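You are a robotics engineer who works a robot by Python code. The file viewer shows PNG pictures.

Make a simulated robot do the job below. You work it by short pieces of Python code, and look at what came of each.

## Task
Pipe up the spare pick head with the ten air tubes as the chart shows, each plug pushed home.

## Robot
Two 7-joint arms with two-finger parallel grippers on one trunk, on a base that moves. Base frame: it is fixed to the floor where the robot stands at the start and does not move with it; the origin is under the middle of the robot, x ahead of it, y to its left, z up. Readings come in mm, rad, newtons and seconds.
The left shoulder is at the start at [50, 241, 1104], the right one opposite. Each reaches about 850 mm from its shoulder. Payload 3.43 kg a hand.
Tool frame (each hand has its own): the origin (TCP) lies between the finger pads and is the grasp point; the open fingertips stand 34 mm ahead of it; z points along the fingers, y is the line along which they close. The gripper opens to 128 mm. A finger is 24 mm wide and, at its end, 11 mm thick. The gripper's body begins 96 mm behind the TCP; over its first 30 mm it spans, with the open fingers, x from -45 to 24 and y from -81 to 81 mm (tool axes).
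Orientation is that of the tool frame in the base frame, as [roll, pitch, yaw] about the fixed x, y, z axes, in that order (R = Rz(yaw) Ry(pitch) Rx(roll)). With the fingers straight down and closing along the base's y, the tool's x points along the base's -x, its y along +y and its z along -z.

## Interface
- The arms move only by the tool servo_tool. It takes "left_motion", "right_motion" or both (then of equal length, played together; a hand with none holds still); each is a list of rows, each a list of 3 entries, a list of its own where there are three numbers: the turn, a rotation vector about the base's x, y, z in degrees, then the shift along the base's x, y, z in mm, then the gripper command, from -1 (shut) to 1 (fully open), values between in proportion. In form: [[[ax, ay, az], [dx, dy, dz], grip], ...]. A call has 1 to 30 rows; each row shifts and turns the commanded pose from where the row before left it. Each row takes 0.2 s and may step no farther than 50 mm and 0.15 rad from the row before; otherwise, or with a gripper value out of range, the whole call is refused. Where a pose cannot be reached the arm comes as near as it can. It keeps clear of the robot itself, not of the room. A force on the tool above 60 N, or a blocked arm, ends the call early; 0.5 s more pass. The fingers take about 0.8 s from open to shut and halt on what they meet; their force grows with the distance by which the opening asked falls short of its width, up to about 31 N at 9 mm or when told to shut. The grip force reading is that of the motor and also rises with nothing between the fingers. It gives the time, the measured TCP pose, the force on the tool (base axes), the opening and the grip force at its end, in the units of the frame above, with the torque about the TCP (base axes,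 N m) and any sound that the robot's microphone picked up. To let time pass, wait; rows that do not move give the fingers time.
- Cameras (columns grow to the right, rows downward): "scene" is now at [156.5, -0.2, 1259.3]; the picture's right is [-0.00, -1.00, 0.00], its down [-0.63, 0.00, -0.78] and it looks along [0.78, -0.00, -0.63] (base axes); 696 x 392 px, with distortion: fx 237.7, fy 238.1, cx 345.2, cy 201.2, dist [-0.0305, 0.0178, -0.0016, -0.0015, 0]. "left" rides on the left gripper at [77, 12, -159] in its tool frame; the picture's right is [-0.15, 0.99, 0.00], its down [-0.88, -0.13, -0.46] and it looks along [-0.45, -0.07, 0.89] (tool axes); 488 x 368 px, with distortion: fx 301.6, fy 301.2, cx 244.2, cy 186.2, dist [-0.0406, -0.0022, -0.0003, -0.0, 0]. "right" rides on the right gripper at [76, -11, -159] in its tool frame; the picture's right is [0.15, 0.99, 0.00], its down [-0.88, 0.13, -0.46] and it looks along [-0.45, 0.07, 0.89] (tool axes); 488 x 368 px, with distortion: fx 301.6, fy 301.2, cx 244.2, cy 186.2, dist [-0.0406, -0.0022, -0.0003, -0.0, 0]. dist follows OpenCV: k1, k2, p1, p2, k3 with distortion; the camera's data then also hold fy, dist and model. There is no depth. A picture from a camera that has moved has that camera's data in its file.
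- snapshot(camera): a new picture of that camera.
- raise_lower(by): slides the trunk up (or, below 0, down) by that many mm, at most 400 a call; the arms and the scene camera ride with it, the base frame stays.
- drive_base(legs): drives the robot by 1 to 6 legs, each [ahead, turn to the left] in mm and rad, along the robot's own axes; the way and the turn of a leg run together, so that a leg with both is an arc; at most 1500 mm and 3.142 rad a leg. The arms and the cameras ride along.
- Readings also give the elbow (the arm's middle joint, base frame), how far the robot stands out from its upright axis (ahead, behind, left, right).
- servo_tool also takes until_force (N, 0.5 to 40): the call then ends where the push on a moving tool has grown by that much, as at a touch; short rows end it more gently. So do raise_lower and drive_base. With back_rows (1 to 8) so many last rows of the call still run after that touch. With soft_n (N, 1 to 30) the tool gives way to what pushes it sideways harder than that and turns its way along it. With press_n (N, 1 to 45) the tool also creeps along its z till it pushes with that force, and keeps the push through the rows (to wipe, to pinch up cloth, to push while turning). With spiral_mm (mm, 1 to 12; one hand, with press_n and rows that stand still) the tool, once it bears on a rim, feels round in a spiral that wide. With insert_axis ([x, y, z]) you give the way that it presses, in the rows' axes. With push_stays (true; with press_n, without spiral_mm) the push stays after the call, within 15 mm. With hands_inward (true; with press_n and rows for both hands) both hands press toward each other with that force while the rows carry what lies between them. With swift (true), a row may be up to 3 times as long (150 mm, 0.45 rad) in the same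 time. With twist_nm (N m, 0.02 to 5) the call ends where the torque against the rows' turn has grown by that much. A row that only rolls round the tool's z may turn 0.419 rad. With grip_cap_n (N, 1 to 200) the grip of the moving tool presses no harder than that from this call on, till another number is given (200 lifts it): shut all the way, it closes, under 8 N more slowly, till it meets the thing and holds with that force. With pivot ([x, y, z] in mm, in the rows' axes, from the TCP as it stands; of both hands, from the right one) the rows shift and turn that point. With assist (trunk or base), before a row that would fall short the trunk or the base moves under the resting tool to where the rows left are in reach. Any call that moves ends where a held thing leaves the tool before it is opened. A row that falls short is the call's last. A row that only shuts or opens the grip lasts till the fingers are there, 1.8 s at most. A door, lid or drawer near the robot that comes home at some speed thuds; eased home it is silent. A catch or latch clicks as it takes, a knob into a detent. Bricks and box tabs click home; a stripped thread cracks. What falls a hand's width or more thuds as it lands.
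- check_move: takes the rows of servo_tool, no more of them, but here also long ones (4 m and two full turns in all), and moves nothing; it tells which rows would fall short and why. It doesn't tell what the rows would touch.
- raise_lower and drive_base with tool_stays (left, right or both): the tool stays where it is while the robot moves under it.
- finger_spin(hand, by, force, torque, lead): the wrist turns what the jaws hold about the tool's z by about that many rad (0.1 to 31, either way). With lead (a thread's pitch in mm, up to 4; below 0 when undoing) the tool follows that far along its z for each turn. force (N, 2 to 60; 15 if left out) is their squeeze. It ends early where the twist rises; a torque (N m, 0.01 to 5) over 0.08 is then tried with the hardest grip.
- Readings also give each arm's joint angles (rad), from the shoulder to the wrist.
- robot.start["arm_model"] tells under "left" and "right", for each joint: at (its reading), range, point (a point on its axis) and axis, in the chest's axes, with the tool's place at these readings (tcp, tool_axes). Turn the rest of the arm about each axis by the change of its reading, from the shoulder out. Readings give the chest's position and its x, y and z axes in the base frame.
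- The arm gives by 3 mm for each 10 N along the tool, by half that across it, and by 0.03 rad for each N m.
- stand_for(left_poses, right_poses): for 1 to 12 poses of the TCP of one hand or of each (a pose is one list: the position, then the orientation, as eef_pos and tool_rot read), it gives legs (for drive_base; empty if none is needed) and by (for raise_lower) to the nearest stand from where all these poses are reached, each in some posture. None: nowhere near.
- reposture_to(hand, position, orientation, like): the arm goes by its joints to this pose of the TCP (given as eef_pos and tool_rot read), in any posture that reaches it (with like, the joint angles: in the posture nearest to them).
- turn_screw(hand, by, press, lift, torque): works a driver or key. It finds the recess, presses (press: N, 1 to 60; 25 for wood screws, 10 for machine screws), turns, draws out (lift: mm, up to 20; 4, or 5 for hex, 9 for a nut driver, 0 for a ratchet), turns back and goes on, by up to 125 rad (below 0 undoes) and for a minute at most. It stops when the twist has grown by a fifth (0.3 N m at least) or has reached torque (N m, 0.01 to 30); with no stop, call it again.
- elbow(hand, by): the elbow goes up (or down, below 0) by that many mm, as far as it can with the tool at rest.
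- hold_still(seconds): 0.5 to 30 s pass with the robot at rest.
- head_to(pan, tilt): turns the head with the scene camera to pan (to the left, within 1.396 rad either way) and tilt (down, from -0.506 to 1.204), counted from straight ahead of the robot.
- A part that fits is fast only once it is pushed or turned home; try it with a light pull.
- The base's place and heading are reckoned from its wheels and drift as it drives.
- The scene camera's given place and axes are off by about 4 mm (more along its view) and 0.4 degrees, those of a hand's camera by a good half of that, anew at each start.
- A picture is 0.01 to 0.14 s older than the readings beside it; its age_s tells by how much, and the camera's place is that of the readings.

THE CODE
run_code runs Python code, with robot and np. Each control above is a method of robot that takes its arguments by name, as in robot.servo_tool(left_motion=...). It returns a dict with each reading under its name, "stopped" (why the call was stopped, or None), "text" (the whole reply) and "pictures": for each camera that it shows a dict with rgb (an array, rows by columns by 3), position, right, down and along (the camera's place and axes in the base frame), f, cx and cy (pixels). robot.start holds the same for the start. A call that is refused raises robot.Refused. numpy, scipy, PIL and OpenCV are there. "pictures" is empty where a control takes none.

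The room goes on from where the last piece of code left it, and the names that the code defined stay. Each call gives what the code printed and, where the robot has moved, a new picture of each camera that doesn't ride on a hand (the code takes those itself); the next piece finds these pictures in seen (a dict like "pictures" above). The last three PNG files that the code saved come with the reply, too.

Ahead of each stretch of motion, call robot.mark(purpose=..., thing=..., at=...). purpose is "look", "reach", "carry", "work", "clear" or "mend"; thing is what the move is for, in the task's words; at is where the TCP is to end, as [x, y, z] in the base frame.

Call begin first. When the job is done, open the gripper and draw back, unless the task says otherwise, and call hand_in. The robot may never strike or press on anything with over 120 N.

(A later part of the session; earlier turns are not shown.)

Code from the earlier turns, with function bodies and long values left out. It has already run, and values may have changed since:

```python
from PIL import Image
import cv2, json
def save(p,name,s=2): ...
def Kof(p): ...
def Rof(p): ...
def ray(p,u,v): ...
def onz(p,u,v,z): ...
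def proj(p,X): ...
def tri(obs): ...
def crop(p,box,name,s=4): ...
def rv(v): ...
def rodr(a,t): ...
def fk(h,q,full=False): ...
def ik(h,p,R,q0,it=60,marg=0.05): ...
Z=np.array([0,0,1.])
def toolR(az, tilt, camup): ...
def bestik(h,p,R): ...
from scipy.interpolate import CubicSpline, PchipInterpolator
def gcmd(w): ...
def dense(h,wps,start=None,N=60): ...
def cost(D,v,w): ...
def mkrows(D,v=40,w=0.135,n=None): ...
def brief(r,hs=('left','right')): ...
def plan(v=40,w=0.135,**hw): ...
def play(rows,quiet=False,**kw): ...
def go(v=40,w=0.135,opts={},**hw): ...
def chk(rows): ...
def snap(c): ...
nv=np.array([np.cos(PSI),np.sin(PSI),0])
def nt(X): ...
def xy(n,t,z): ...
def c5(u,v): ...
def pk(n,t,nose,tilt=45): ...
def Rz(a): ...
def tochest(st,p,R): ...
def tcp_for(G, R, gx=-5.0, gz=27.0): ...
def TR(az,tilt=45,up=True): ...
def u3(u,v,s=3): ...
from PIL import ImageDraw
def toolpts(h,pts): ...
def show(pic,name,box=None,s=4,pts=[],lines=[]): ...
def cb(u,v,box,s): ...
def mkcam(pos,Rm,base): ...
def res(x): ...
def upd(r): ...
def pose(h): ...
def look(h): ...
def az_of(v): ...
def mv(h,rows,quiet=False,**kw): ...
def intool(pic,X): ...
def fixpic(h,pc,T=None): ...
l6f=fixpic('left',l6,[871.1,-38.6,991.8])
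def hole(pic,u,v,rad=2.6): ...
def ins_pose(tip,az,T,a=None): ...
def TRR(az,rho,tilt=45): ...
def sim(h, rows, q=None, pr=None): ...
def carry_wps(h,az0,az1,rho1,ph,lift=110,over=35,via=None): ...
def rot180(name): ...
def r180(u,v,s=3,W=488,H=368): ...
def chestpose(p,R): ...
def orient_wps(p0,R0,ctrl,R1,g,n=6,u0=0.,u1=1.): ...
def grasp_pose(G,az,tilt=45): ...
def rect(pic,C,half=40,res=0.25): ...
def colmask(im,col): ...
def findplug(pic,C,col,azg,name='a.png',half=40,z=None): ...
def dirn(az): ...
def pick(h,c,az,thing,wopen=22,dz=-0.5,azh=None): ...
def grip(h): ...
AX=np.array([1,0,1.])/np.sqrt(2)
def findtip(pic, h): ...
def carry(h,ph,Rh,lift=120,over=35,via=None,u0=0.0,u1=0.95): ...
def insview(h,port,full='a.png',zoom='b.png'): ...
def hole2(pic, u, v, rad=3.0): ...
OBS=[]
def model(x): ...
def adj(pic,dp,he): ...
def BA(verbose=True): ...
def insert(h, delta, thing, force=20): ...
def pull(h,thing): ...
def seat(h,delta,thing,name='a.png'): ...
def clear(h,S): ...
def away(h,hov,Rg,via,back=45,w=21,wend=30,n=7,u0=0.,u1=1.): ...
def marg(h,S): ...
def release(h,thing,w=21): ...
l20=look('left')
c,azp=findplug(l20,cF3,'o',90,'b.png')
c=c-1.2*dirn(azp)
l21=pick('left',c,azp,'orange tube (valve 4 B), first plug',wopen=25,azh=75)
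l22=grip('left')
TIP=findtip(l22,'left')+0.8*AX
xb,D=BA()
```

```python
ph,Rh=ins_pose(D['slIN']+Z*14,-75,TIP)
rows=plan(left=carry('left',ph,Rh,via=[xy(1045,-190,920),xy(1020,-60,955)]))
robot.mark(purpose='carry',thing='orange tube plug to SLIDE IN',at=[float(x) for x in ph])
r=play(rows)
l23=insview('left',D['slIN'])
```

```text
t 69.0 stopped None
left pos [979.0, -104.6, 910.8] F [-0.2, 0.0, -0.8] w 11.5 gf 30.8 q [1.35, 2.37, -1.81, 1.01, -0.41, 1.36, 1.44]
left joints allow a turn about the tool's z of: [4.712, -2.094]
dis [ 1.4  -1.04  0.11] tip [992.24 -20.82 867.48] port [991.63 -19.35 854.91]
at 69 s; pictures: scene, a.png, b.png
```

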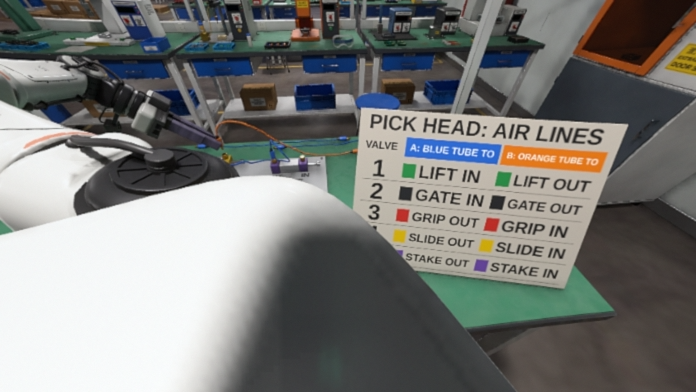

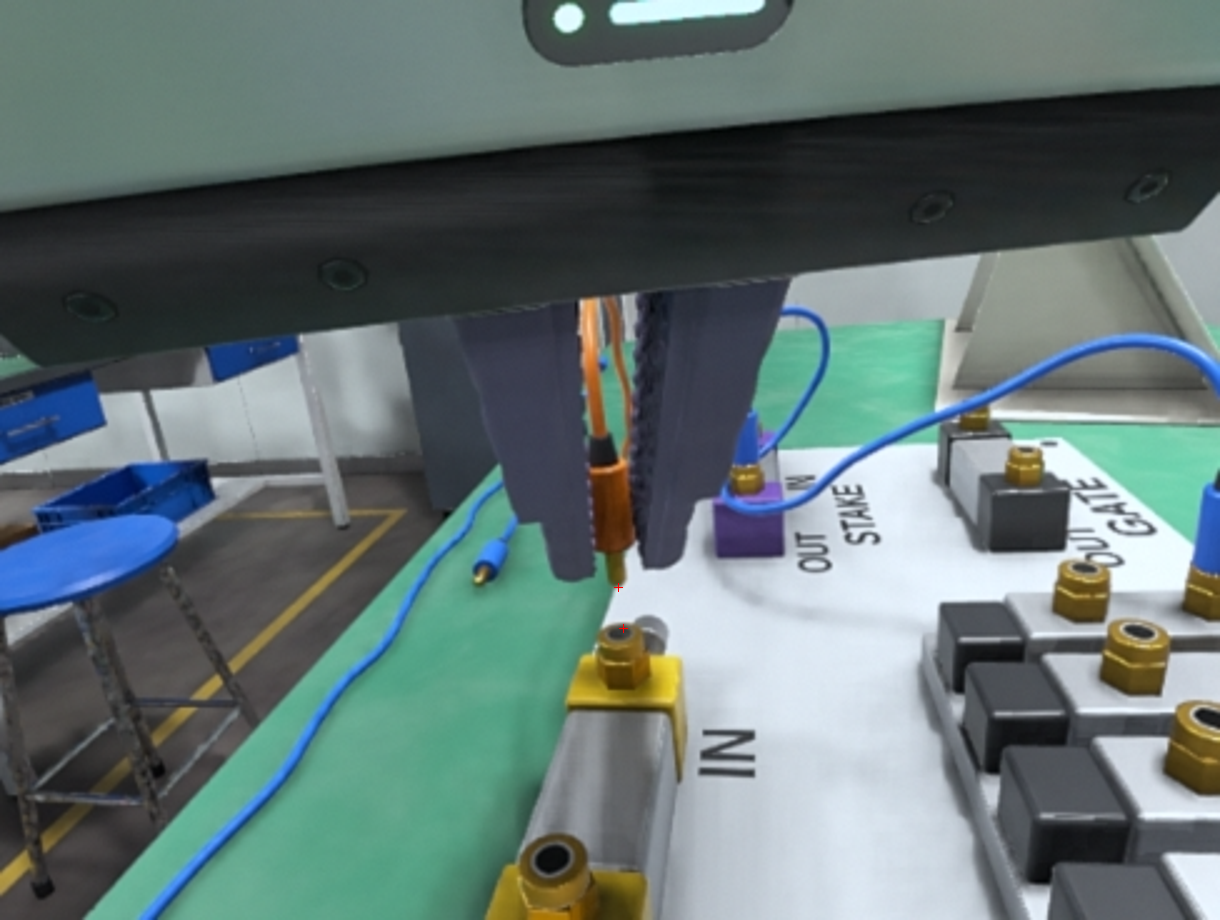

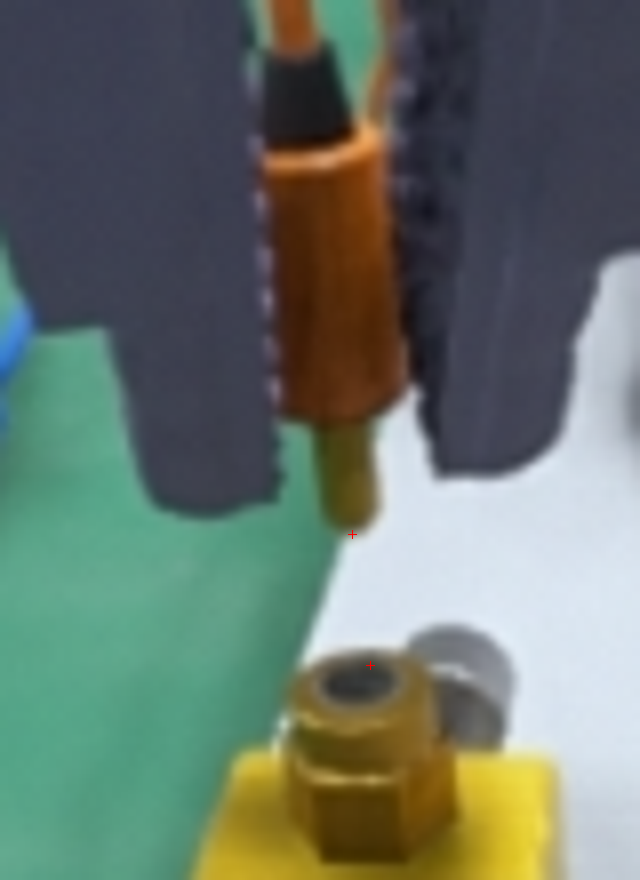

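```python
def addview(pc,guess,name='c.png',s=2.5,rot=True):
    ob={}
    for k,a in guess.items():
        uv=proj(pc,D[k])[0] if a is None else (r180(*a,s) if rot else u3(*a,s))
        rad=float(np.clip(3*301/np.linalg.norm(D[k]-pc['position']),2.3,7));ob[k]=hole2(pc,*uv,rad)
    OBS.append((pc,ob))
    tiles=[]
    for k,uv in ob.items():
        im=cv2.getRectSubPix(pc['rgb'],(31,31),tuple(map(float,uv)));I=Image.fromarray(im).resize((186,186),Image.BICUBIC)
        if rot: I=I.rotate(180)
        d=ImageDraw.Draw(I);d.line([88,93,98,93],fill=(255,0,0));d.line([93,88,93,98],fill=(255,0,0));d.text((3,3),k,fill=(255,0,0));tiles.append(np.array(I))
    Image.fromarray(np.hstack(tiles)).save(name)
def aim(k):
    global xb,D
    xb,D=BA(False);pc,ob=OBS[-1];pa=adj(pc,xb[-6:],xb[18:24]);e=proj(pa,[D[j] for j in ob])-np.array(list(ob.values()))
    X=D[k]
    if k in ob: o,d=ray(pa,*ob[k]);X=o+d*((X-o)@d)
    dl=X-(pa['tool'][0]+pa['tool'][1]@TIP);print('grid',xb[:8],'view',xb[-6:-3],np.degrees(xb[-3:]),'px',np.abs(e).max(1),'hole - tip',nt(dl));return dl
addview(l23,dict(slIN=(619,633),slOUT=(553,858),B5=(1082,569),B4=(1137,632),gaOUT=(1024,451)))
dl=aim('slIN')
assert np.linalg.norm(dl[:2])<5
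l24=seat('left',dl,'orange plug in SLIDE IN')
```

```text
grid [840.7   24.37  -0.02  33.91  36.1  858.37 854.8   80.58] view [-0.71 -0.11 -0.12] [ 0.04 -0.1   0.01] px [0.19 0.03 0.25 0.1  0.19] hole - tip [  0.41   2.35 -12.65]
F [-0.1, -0.1, 0.0] None
t 74.7 stopped stopped in row 2 (left hand): it sank and bears again, or is held from two sides; the commanded pose is now the measured one
left pos [978.3, -99.8, 879.9] F [-1.7, 1.1, 3.9] w 11.5 gf 31.4 q [1.49, 2.34, -1.92, 0.91, -0.38, 1.4, 1.35]
left joints allow a turn about the tool's z of: [4.538, -1.92] | the left tool went since the first touch: [0.0, 1.9, -8.2] | heard: snap | stopped in row 2 (left hand): it sank and bears again, or is held from two sides; the commanded pose is now the measured one
tip [992.59 -20.38 839.44] tilt [-4.56 -0.48 -0.04]
pull F [-1.4, -2.2, -7.7] rose -0.4 None []
at 76 s; pictures: scene, c.png, a.png
```

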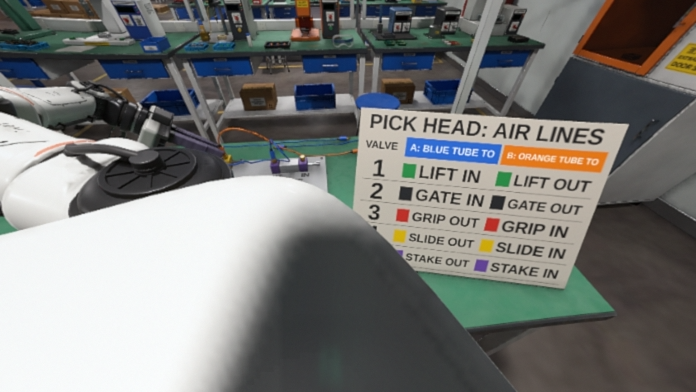

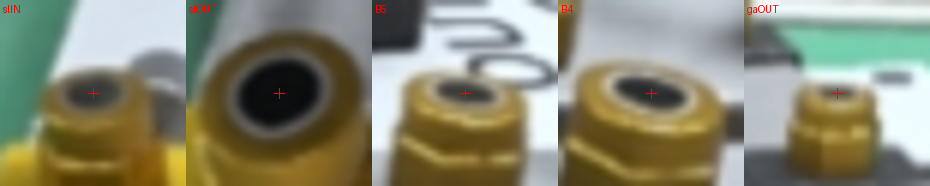

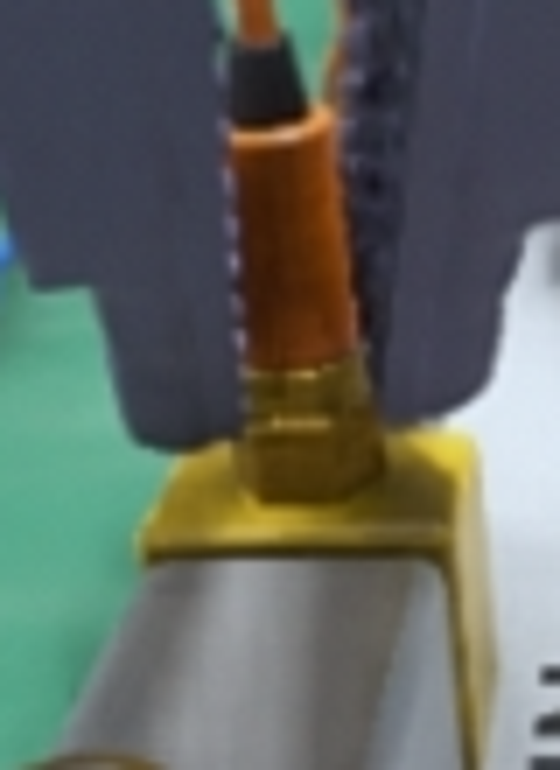

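```python
s11=snap('scene');show(s11,'c.png',(200,100,380,190),7)
def roll_wps(p0,ctrl,az0,rho0,az1,rho1,g,n=8,u0=0.,u1=1.):
    ctrl=np.array([p0]+list(ctrl));s=np.r_[0,np.cumsum(np.linalg.norm(np.diff(ctrl,axis=0),axis=1))];f=PchipInterpolator(s/s[-1],ctrl);W=[]
    for u in np.linspace(0,1,n+1)[1:]:
        k=np.clip((u-u0)/(u1-u0),0,1);W.append((f(u),TRR(az0+(az1-az0)*k,rho0+(rho1-rho0)*k),g))
    return W
est=onz(s11,353.5,151,809);print(nt(est))
pg,Rg=grasp_pose(xy(1055,-400,806),-90);hov=pg+Z*80
p0,R0=pose('left');pb=p0-R0[:,2]*45
W=[(pb,R0,gcmd(21))]+roll_wps(pb,[xy(1000,20,995),xy(1035,-150,1015),xy(1052,-330,975),hov],-75,-180,-90,0,gcmd(32),10)
rows=plan(left=W,w=0.14);t=chk(rows)['text'];S=sim('left',rows);print(S[-1],marg('left',S),clear('left',S))
assert 'every row' in t
release('left','orange plug in SLIDE IN')
robot.mark(purpose='reach',thing='orange tube (valve 4 B), second plug',at=[float(x) for x in pg])
r=go(left=W,w=0.14)
l25=look('left');print(l25['dis'],nt(l25['tool'][0]),nt(r['left_elbow']))
show(l25,'a.png',None,2.5)
```

```text
[1022.13 -397.37  809.  ]
27 rows: every row is in reach
[   1.36    1.69   -1.48    1.09   -0.78    1.08   -1.17    0.    799.71  -60.75 1105.44] 0.25 268
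t 82.8 stopped None
left pos [1005.6, -498.2, 915.8] F [0.0, 0.8, -0.4] w 31.7 gf 0.1 q [1.26, 1.68, -1.38, 1.08, -0.79, 1.1, -1.17]
left joints allow a turn about the tool's z of: [1.745, -4.189]
[ 1.09 -0.72 -1.42] [1055.56 -382.98  915.09] [ 798.33  -62.87 1107.2 ]
at 83 s; pictures: scene, c.png, a.png
```

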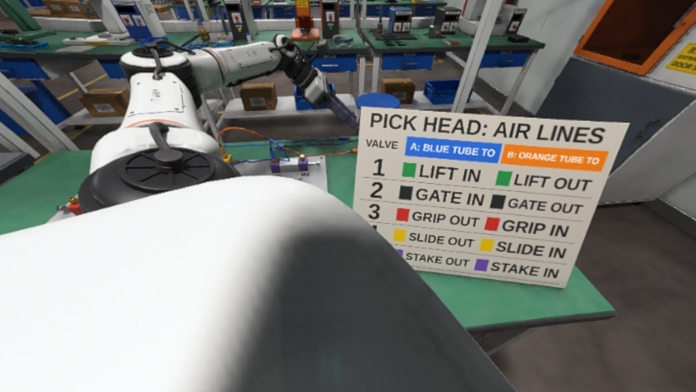

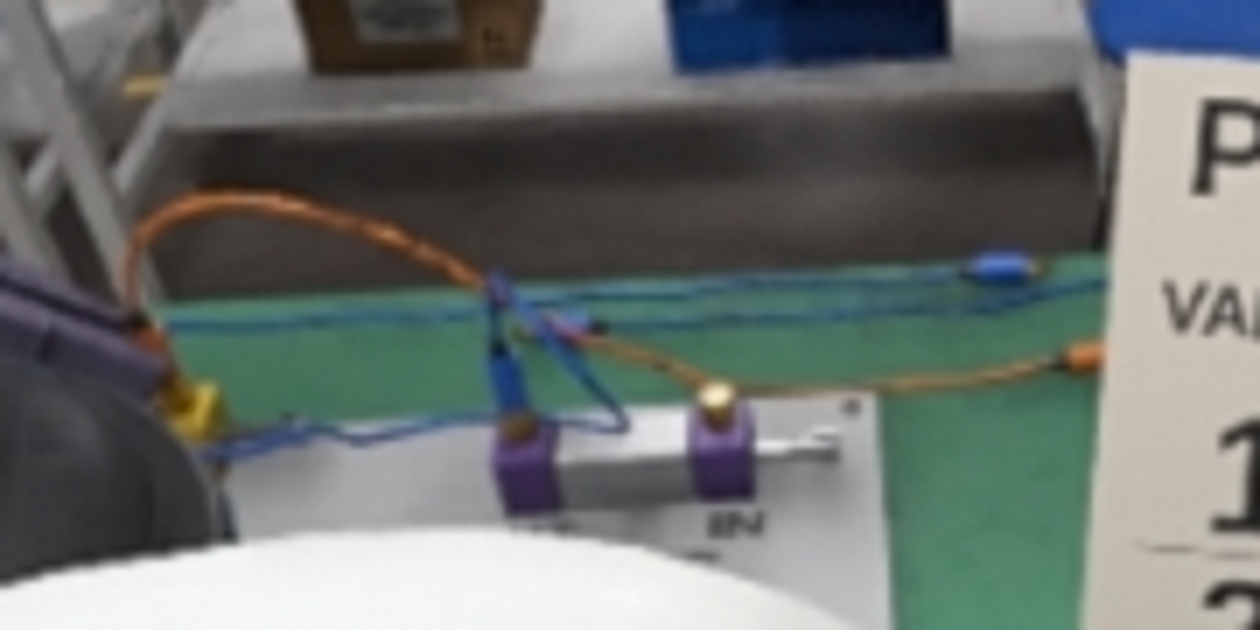

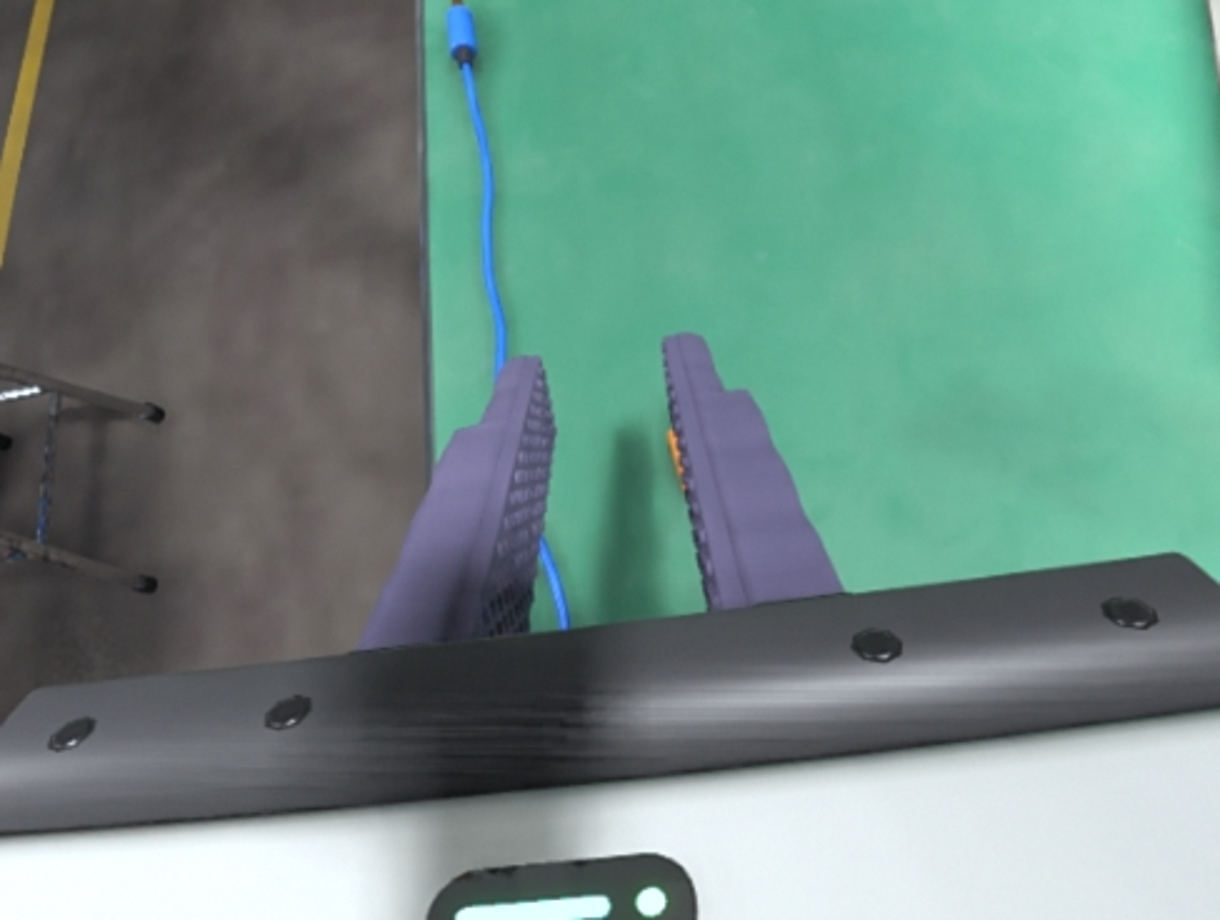

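```python
e1,e2=onz(l25,*u3(670,432,2.5),808),onz(l25,*u3(683,490,2.5),808);print(nt(e1),nt(e2))
est=(e1+e2)/2-6*nv;est[2]=806
pg,Rg=grasp_pose(est-3*dirn(-84),-84)
r=go(left=[(pg+Z*38,Rg,gcmd(32))],v=25)
l26=look('left');show(l26,'a.png',(170,90,330,260),5)
c,azp=findplug(l26,est,'o',-90,'b.png')
```

```text
[1038.56 -421.3   808.  ] [1036.87 -397.74  808.  ]
t 84.0 stopped None
left pos [979.9, -505.6, 870.6] F [0.8, 0.5, 0.7] w 31.7 gf 0.1 q [1.19, 1.77, -1.5, 1.33, -0.71, 0.78, -1.1]
left joints allow a turn about the tool's z of: [1.92, -5.061]
plug [1030.72 -407.16  806.  ] az -114.6 (collar -106.5) size 15.7 x 13.6
at 84 s; pictures: scene, a.png, b.png
```

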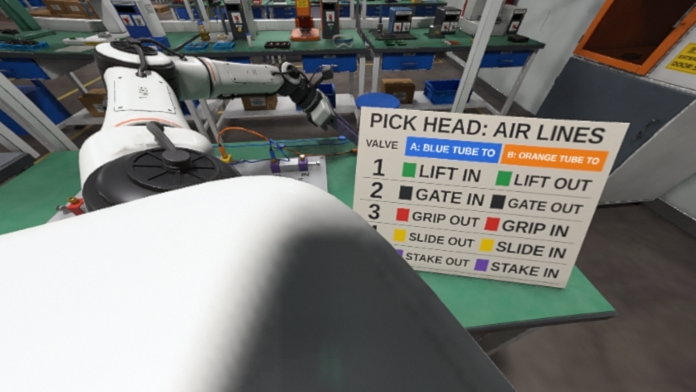

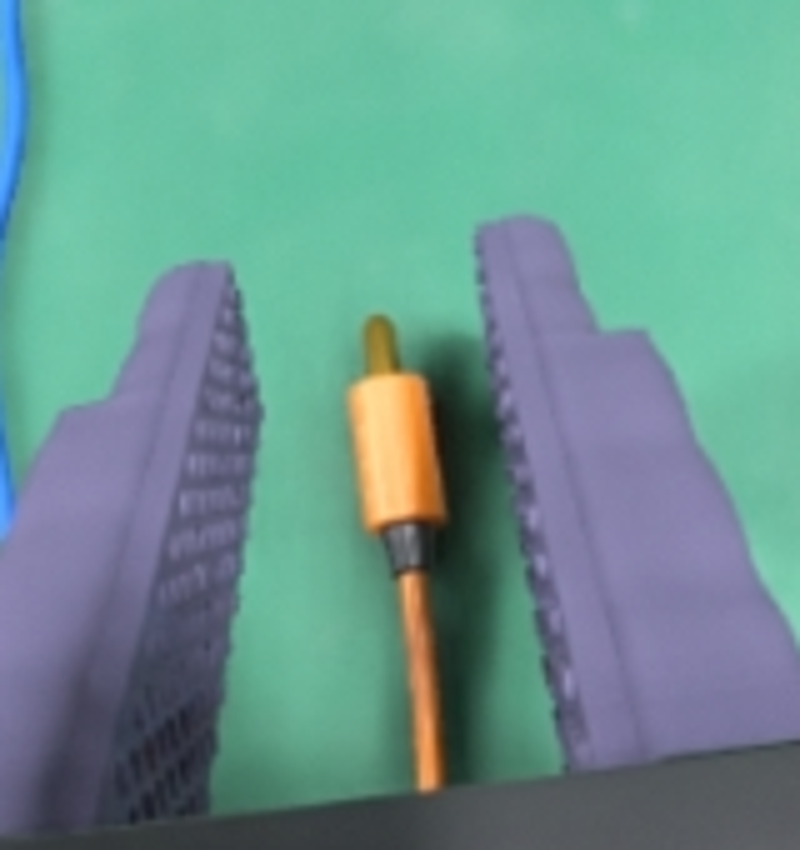

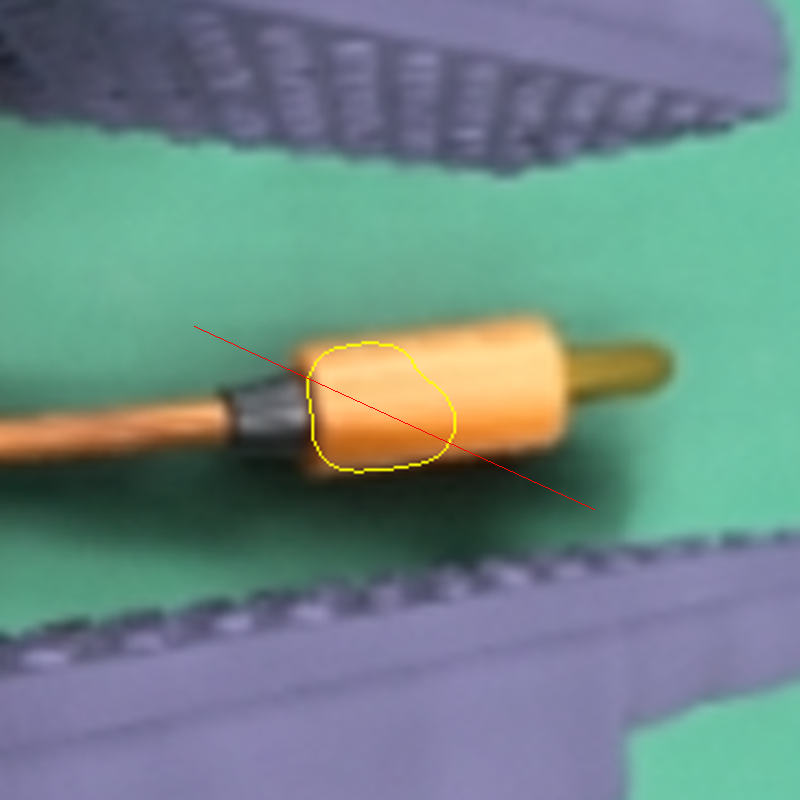

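```python
def colmask(im,col):
    f=im.astype(float);R_,G_,B_=f[...,0],f[...,1],f[...,2];S=f.sum(-1)+1
    if col=='b': return ((B_-R_)/S>0.17)&((B_-G_)/S>0.06)&(B_>45)
    return ((R_-B_)/S>0.11)&((R_-G_)/S>0.02)&(R_>100)
_fp=findplug
def findplug(pic,C,col,azg,name='a.png',half=40,z=None):
    c,a=_fp(pic,C,col,azg,name,half,z)
    return (c-0.8*dirn(a) if col=='o' else c),a
c,azp=findplug(l26,est,'o',-90,'b.png')
assert abs(azp+84)<5 and np.linalg.norm(c-est)<6
l27=pick('left',c,azp,'orange tube (valve 4 B), second plug')
show(l27,'a.png',(200,110,300,220),5)
l28=grip('left');TIP=findtip(l28,'left')+0.8*AX
show(l28,'c.png',(200,110,300,220),5)
```

```text
plug [1032.35 -413.6   806.  ] az -84.1 (collar -78.5) size 27.7 x 13.5
t 85.4 stopped None
left pos [979.5, -505.7, 832.7] F [-0.5, -0.7, -0.4] w 21.1 gf 0.1 q [1.18, 1.72, -1.61, 1.29, -0.58, 0.71, -1.22]
left joints allow a turn about the tool's z of: [1.92, -4.363]
tcp [1030.5  -393.54  832.71] aim [1030.38 -394.34  832.3 ]
t 86.2 stopped None
left pos [979.5, -505.7, 832.6] F [-0.2, -0.5, 0.4] w 11.5 gf 30.9 q [1.18, 1.72, -1.61, 1.29, -0.58, 0.71, -1.22]
left joints allow a turn about the tool's z of: [1.92, -4.363]
tcp [1030.5  -393.47  832.66]
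tip in tool [10.86 -0.53 48.76] along 26.6
at 86 s; pictures: scene, b.png, a.png, c.png
```

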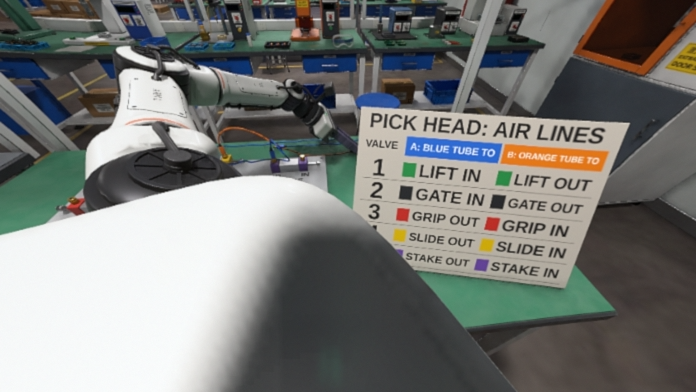

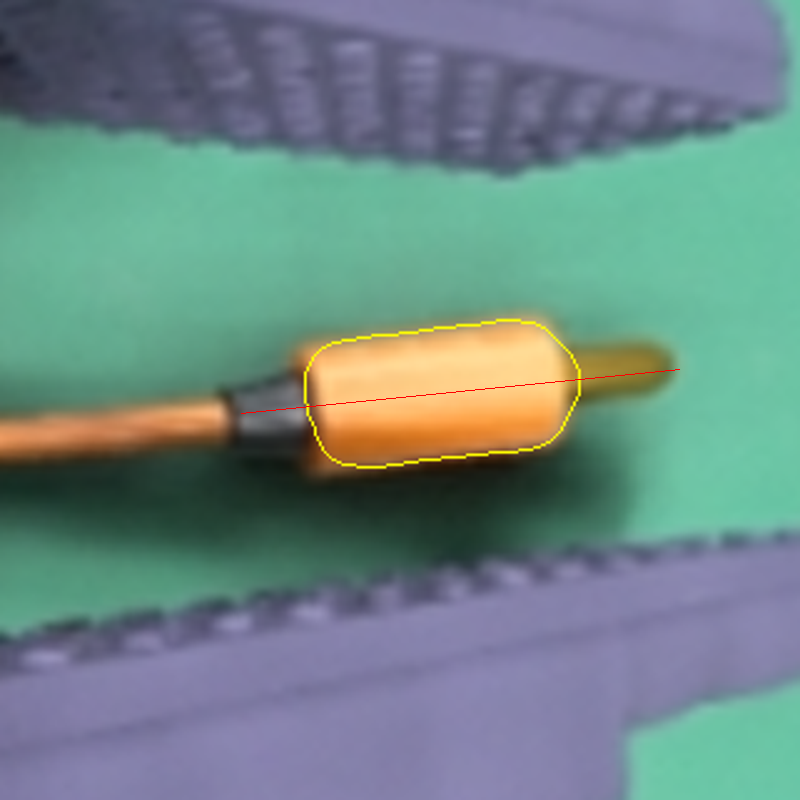

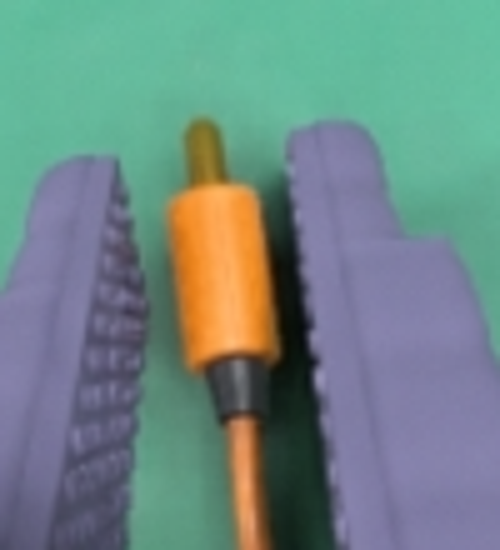

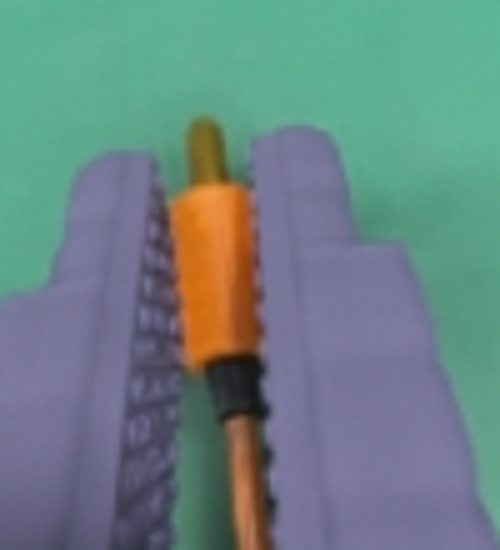

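```python
for az1 in (90,100):
    ph,Rh=ins_pose(D['B4']+Z*14,az1,TIP)
    rows=plan(left=carry('left',ph,Rh,via=[xy(1030,-320,950),xy(1010,-170,1040),xy(915,-70,1040)],over=45,u0=0.05));chk(rows);S=sim('left',rows);print(S[-1],marg('left',S),clear('left',S))
    print(S[::2])
```

```text
17 rows: every row is in reach
[   0.87    2.21   -1.3     2.07   -1.7     1.82   -0.45    0.    713.96   26.18 1212.63] 0.0 188
[[   1.18    1.75   -1.54    1.31   -0.66    0.75   -1.14    0.    792.09  -45.11 1112.68]
 [   1.17    1.83   -1.29    1.34   -0.95    1.03   -0.91    0.    780.2   -25.38 1128.26]
 [   1.1     1.84   -0.97    1.29   -1.23    1.45   -0.78    0.    779.64  -26.66 1138.49]
 [   1.02    1.82   -0.69    1.23   -1.46    1.82   -0.79    0.    782.66  -33.82 1145.15]
 [   0.93    1.88   -0.61    1.26   -1.6     2.     -0.87    0.    773.66  -24.45 1162.36]
 [   0.92    2.09   -0.79    1.51   -1.55    2.01   -0.84    1.11  736.8    10.87 1195.98]
 [   0.88    2.26   -0.93    1.82   -1.55    2.01   -0.73    0.3   701.09   30.52 1225.79]
 [   0.88    2.29   -1.15    2.06   -1.63    1.93   -0.55    0.    693.9    36.27 1226.41]
 [   0.87    2.21   -1.3     2.07   -1.7     1.82   -0.45    0.    713.96   26.18 1212.63]]
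17 rows: every row is in reach
[   0.76    2.17   -1.25    1.94   -1.58    1.81   -0.38    0.    726.04   10.18 1218.83] 0.0 209
[[   1.18    1.75   -1.54    1.31   -0.66    0.75   -1.14    0.    792.1   -45.12 1112.67]
 [   1.16    1.83   -1.29    1.33   -0.95    1.03   -0.89    0.    780.39  -25.69 1128.25]
 [   1.1     1.83   -0.97    1.28   -1.23    1.46   -0.74    0.    780.87  -28.58 1137.75]
 [   1.01    1.79   -0.66    1.2    -1.48    1.85   -0.73    0.    786.23  -39.45 1141.83]
 [   0.83    1.87   -0.54    1.19   -1.57    2.01   -0.8     7.81  777.57  -32.72 1166.19]
 [   0.8     2.08   -0.75    1.42   -1.48    2.01   -0.76    1.53  741.85   -0.92 1206.47]
 [   0.77    2.24   -0.9     1.71   -1.46    2.01   -0.64    0.38  709.71   15.14 1237.16]
 [   0.78    2.26   -1.12    1.93   -1.52    1.92   -0.47    0.    706.29   19.63 1235.46]
 [   0.76    2.17   -1.25    1.94   -1.58    1.81   -0.38    0.    726.04   10.18 1218.83]]
at 86 s; pictures: scene
```

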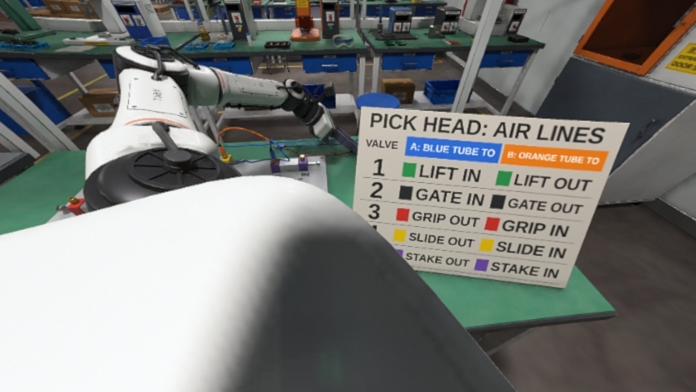

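```python
ph,Rh=ins_pose(D['B4']+Z*14,93,TIP)
rows=plan(left=carry('left',ph,Rh,via=[xy(1032,-320,935),xy(1020,-170,1005),xy(925,-70,1005)],over=40,u0=0.05),v=35);t=chk(rows)['text'];S=sim('left',rows);print(S[-1],marg('left',S))
assert 'every row' in t
robot.mark(purpose='carry',thing='orange tube plug to valve 4 B',at=[float(x) for x in ph])
r=play(rows)
l29=insview('left',D['B4'])
s12=snap('scene');show(s12,'c.png',(150,60,380,200),6)
```

```text
18 rows: every row is in reach
[   0.88    2.19   -1.3     2.03   -1.68    1.84   -0.43    0.    717.78   24.87 1208.18] 0.03
t 90.3 stopped None
left pos [849.6, -131.3, 915.6] F [0.2, -0.2, -0.2] w 11.4 gf 31.1 q [0.54, 2.26, -1.19, 2.03, -1.55, 1.62, -0.41]
left joints allow a turn about the tool's z of: [2.443, -3.316]
dis [-0.99  0.84 -0.78] tip [857.27  -8.31 872.3 ] port [858.11  -9.88 858.37]
at 91 s; pictures: scene, a.png, b.png, c.png
```

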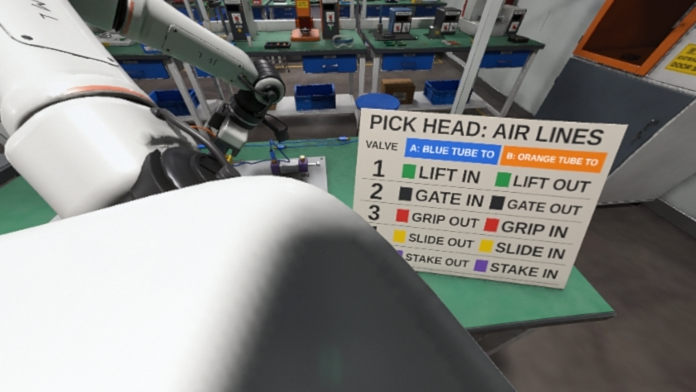

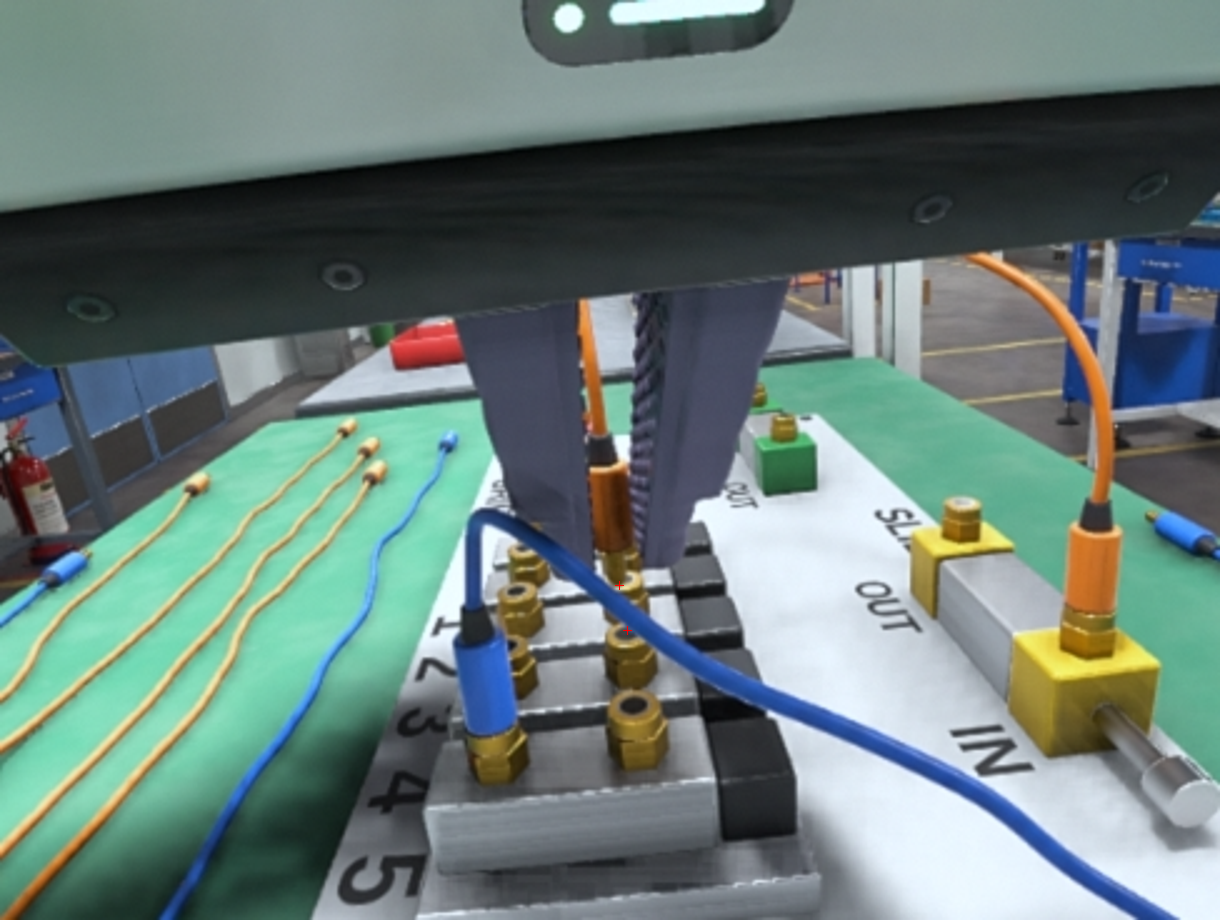

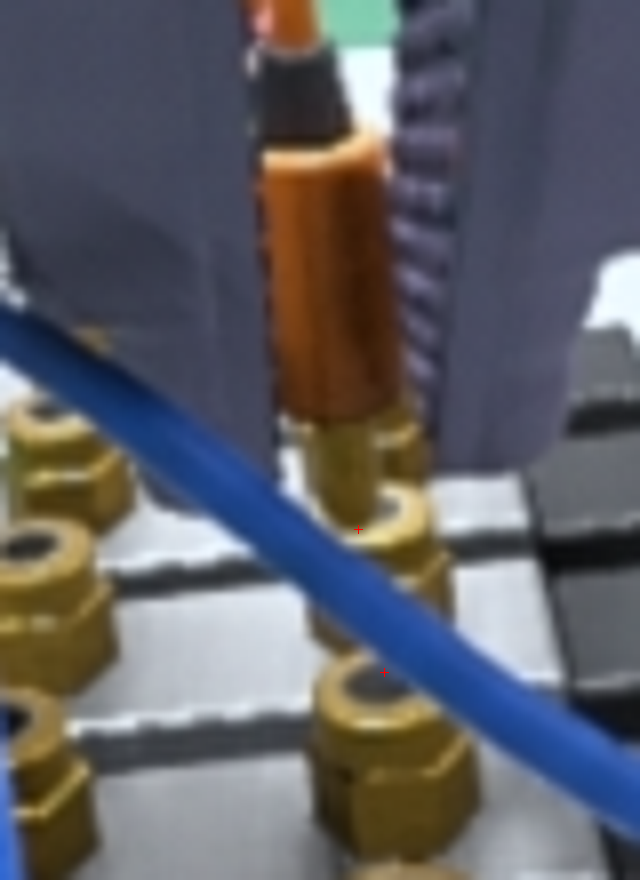

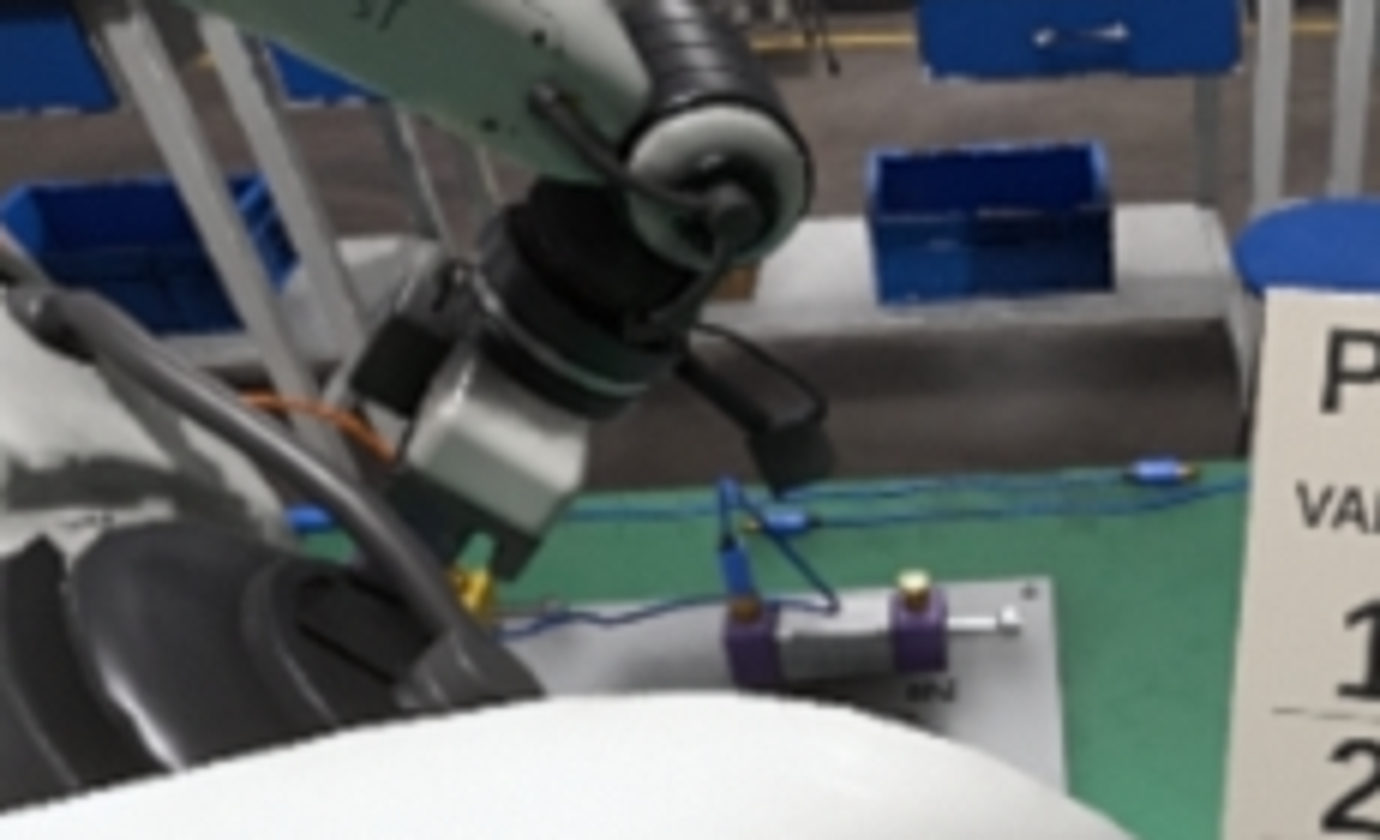

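```python
TIP[1]=0.15
addview(l29,dict(B5=(633,705),A3=(516,592),slOUT=(961,502),B4=(624,635)))
OBS[-1][1].pop('B4')
dl=aim('B4')
assert np.linalg.norm(dl[:2])<5
l30=seat('left',dl,'orange plug in valve 4 B')
```

```text
grid [840.8   24.6   -0.02  33.87  36.02 858.53 854.78  80.57] view [-0.07 -0.45  0.63] [ 0.01 -0.09 -0.03] px [0.04 0.22 0.2 ] hole - tip [  1.51  -0.81 -14.4 ]
F [-0.8, -0.2, -0.5] None
t 95.4 stopped stopped in row 2 (left hand): it sank and bears again, or is held from two sides; the commanded pose is now the measured one
left pos [849.9, -133.2, 885.0] F [-3.1, -0.1, 2.2] w 11.4 gf 31.0 q [0.48, 2.14, -1.2, 2.0, -1.6, 1.62, -0.31]
left joints allow a turn about the tool's z of: [2.618, -3.316] | the left tool went since the first touch: [-0.3, -1.9, -9.4] | heard: snap | stopped in row 2 (left hand): it sank and bears again, or is held from two sides; the commanded pose is now the measured one
tip [857.66  -7.44 843.66] tilt [ 3.82 -0.52  0.22]
pull F [-2.1, 0.1, -5.1] rose 0.4 None []
at 96 s; pictures: scene, c.png, a.png
```

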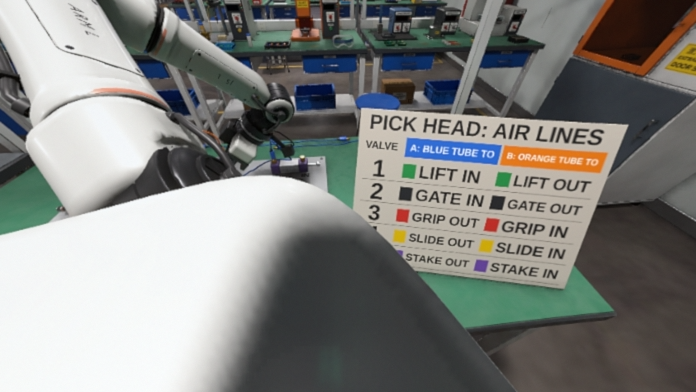

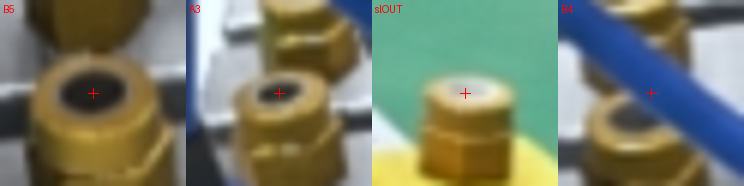

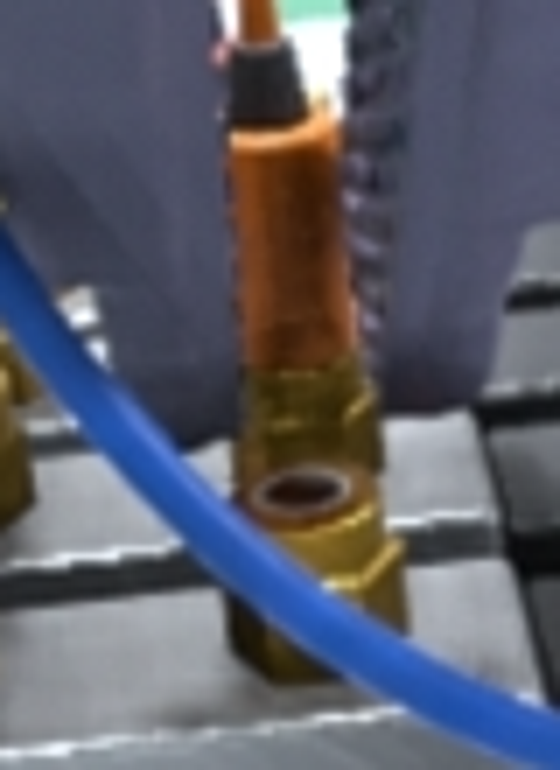

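```python
cF1r=onz(l6f,*u3(259,0),806)+dirn(-90)*14;print(nt(cF1r))
cF1r=xy(1118,-372,806)
p0,R0=pose('left');pb=p0-R0[:,2]*100
for azh in (-88,-82,-76):
    pg,Rg=grasp_pose(cF1r-4*dirn(-90),azh);hov=pg+Z*75
    W=[(pb,R0,gcmd(21))]+orient_wps(pb,R0,[xy(920,-230,1010),xy(1060,-340,970),hov],Rg,gcmd(44),7)
    rows=plan(left=W+[(pg-Z*2,Rg)]);chk(rows);S=sim('left',rows);print(S[-1],marg('left',S),clear('left',S))
```

```text
[1116.54 -383.57  806.  ]
18 rows: every row is in reach
[   0.65    1.32   -0.56    0.42   -0.96    1.3    -1.49    0.    817.71 -141.14 1042.5 ] 0.04 141
18 rows: every row is in reach
[   0.66    1.51   -1.05    0.71   -0.48    1.02   -1.43    0.    815.1  -104.03 1077.86] 0.04 141
18 rows: every row is in reach
[   0.81    1.6    -1.3     0.89   -0.41    0.83   -1.34    0.    810.54  -85.63 1097.4 ] 0.05 140
at 96 s; pictures: scene
```

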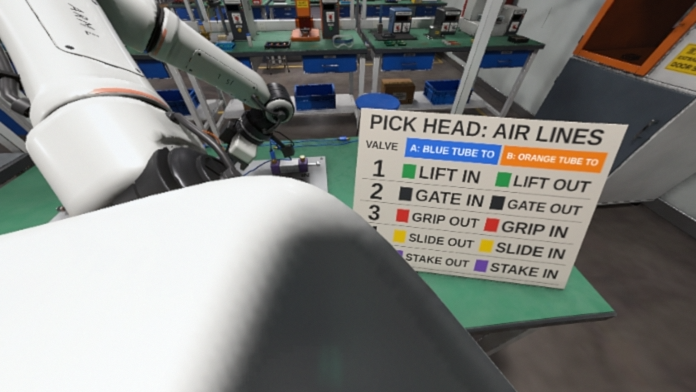

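```python
pg,Rg=grasp_pose(cF1r-4*dirn(-90),-82);hov=pg+Z*75
W=[(pb,R0,gcmd(21))]+orient_wps(pb,R0,[xy(920,-230,1000),xy(1060,-340,965),hov],Rg,gcmd(44),7)
release('left','orange plug in valve 4 B')
robot.mark(purpose='reach',thing='blue tube (valve 1 A), first plug',at=[float(x) for x in pg])
r=go(left=W)
l31=look('left');print(l31['dis'],nt(l31['tool'][0]),nt(r['left_elbow']))
show(l31,'a.png',None,2.5)
s13=snap('scene');show(s13,'c.png',(150,60,380,200),6)
c,azp=findplug(l31,cF1r,'b',-90,'b.png')
```

```text
t 101.1 stopped None
left pos [1070.8, -476.0, 909.2] F [-0.2, 0.8, -0.4] w 43.5 gf 0.1 q [0.55, 1.59, -0.69, 0.78, -0.74, 1.12, -1.22]
left joints allow a turn about the tool's z of: [1.745, -4.189]
[-0.7  -1.76  1.04] [1117.04 -354.25  909.72] [ 808.94  -88.34 1100.8 ]
plug [1114.71 -377.61  806.  ] az -91.1 (collar -86.4) size 26.1 x 13.8
at 101 s; pictures: scene, a.png, c.png, b.png
```

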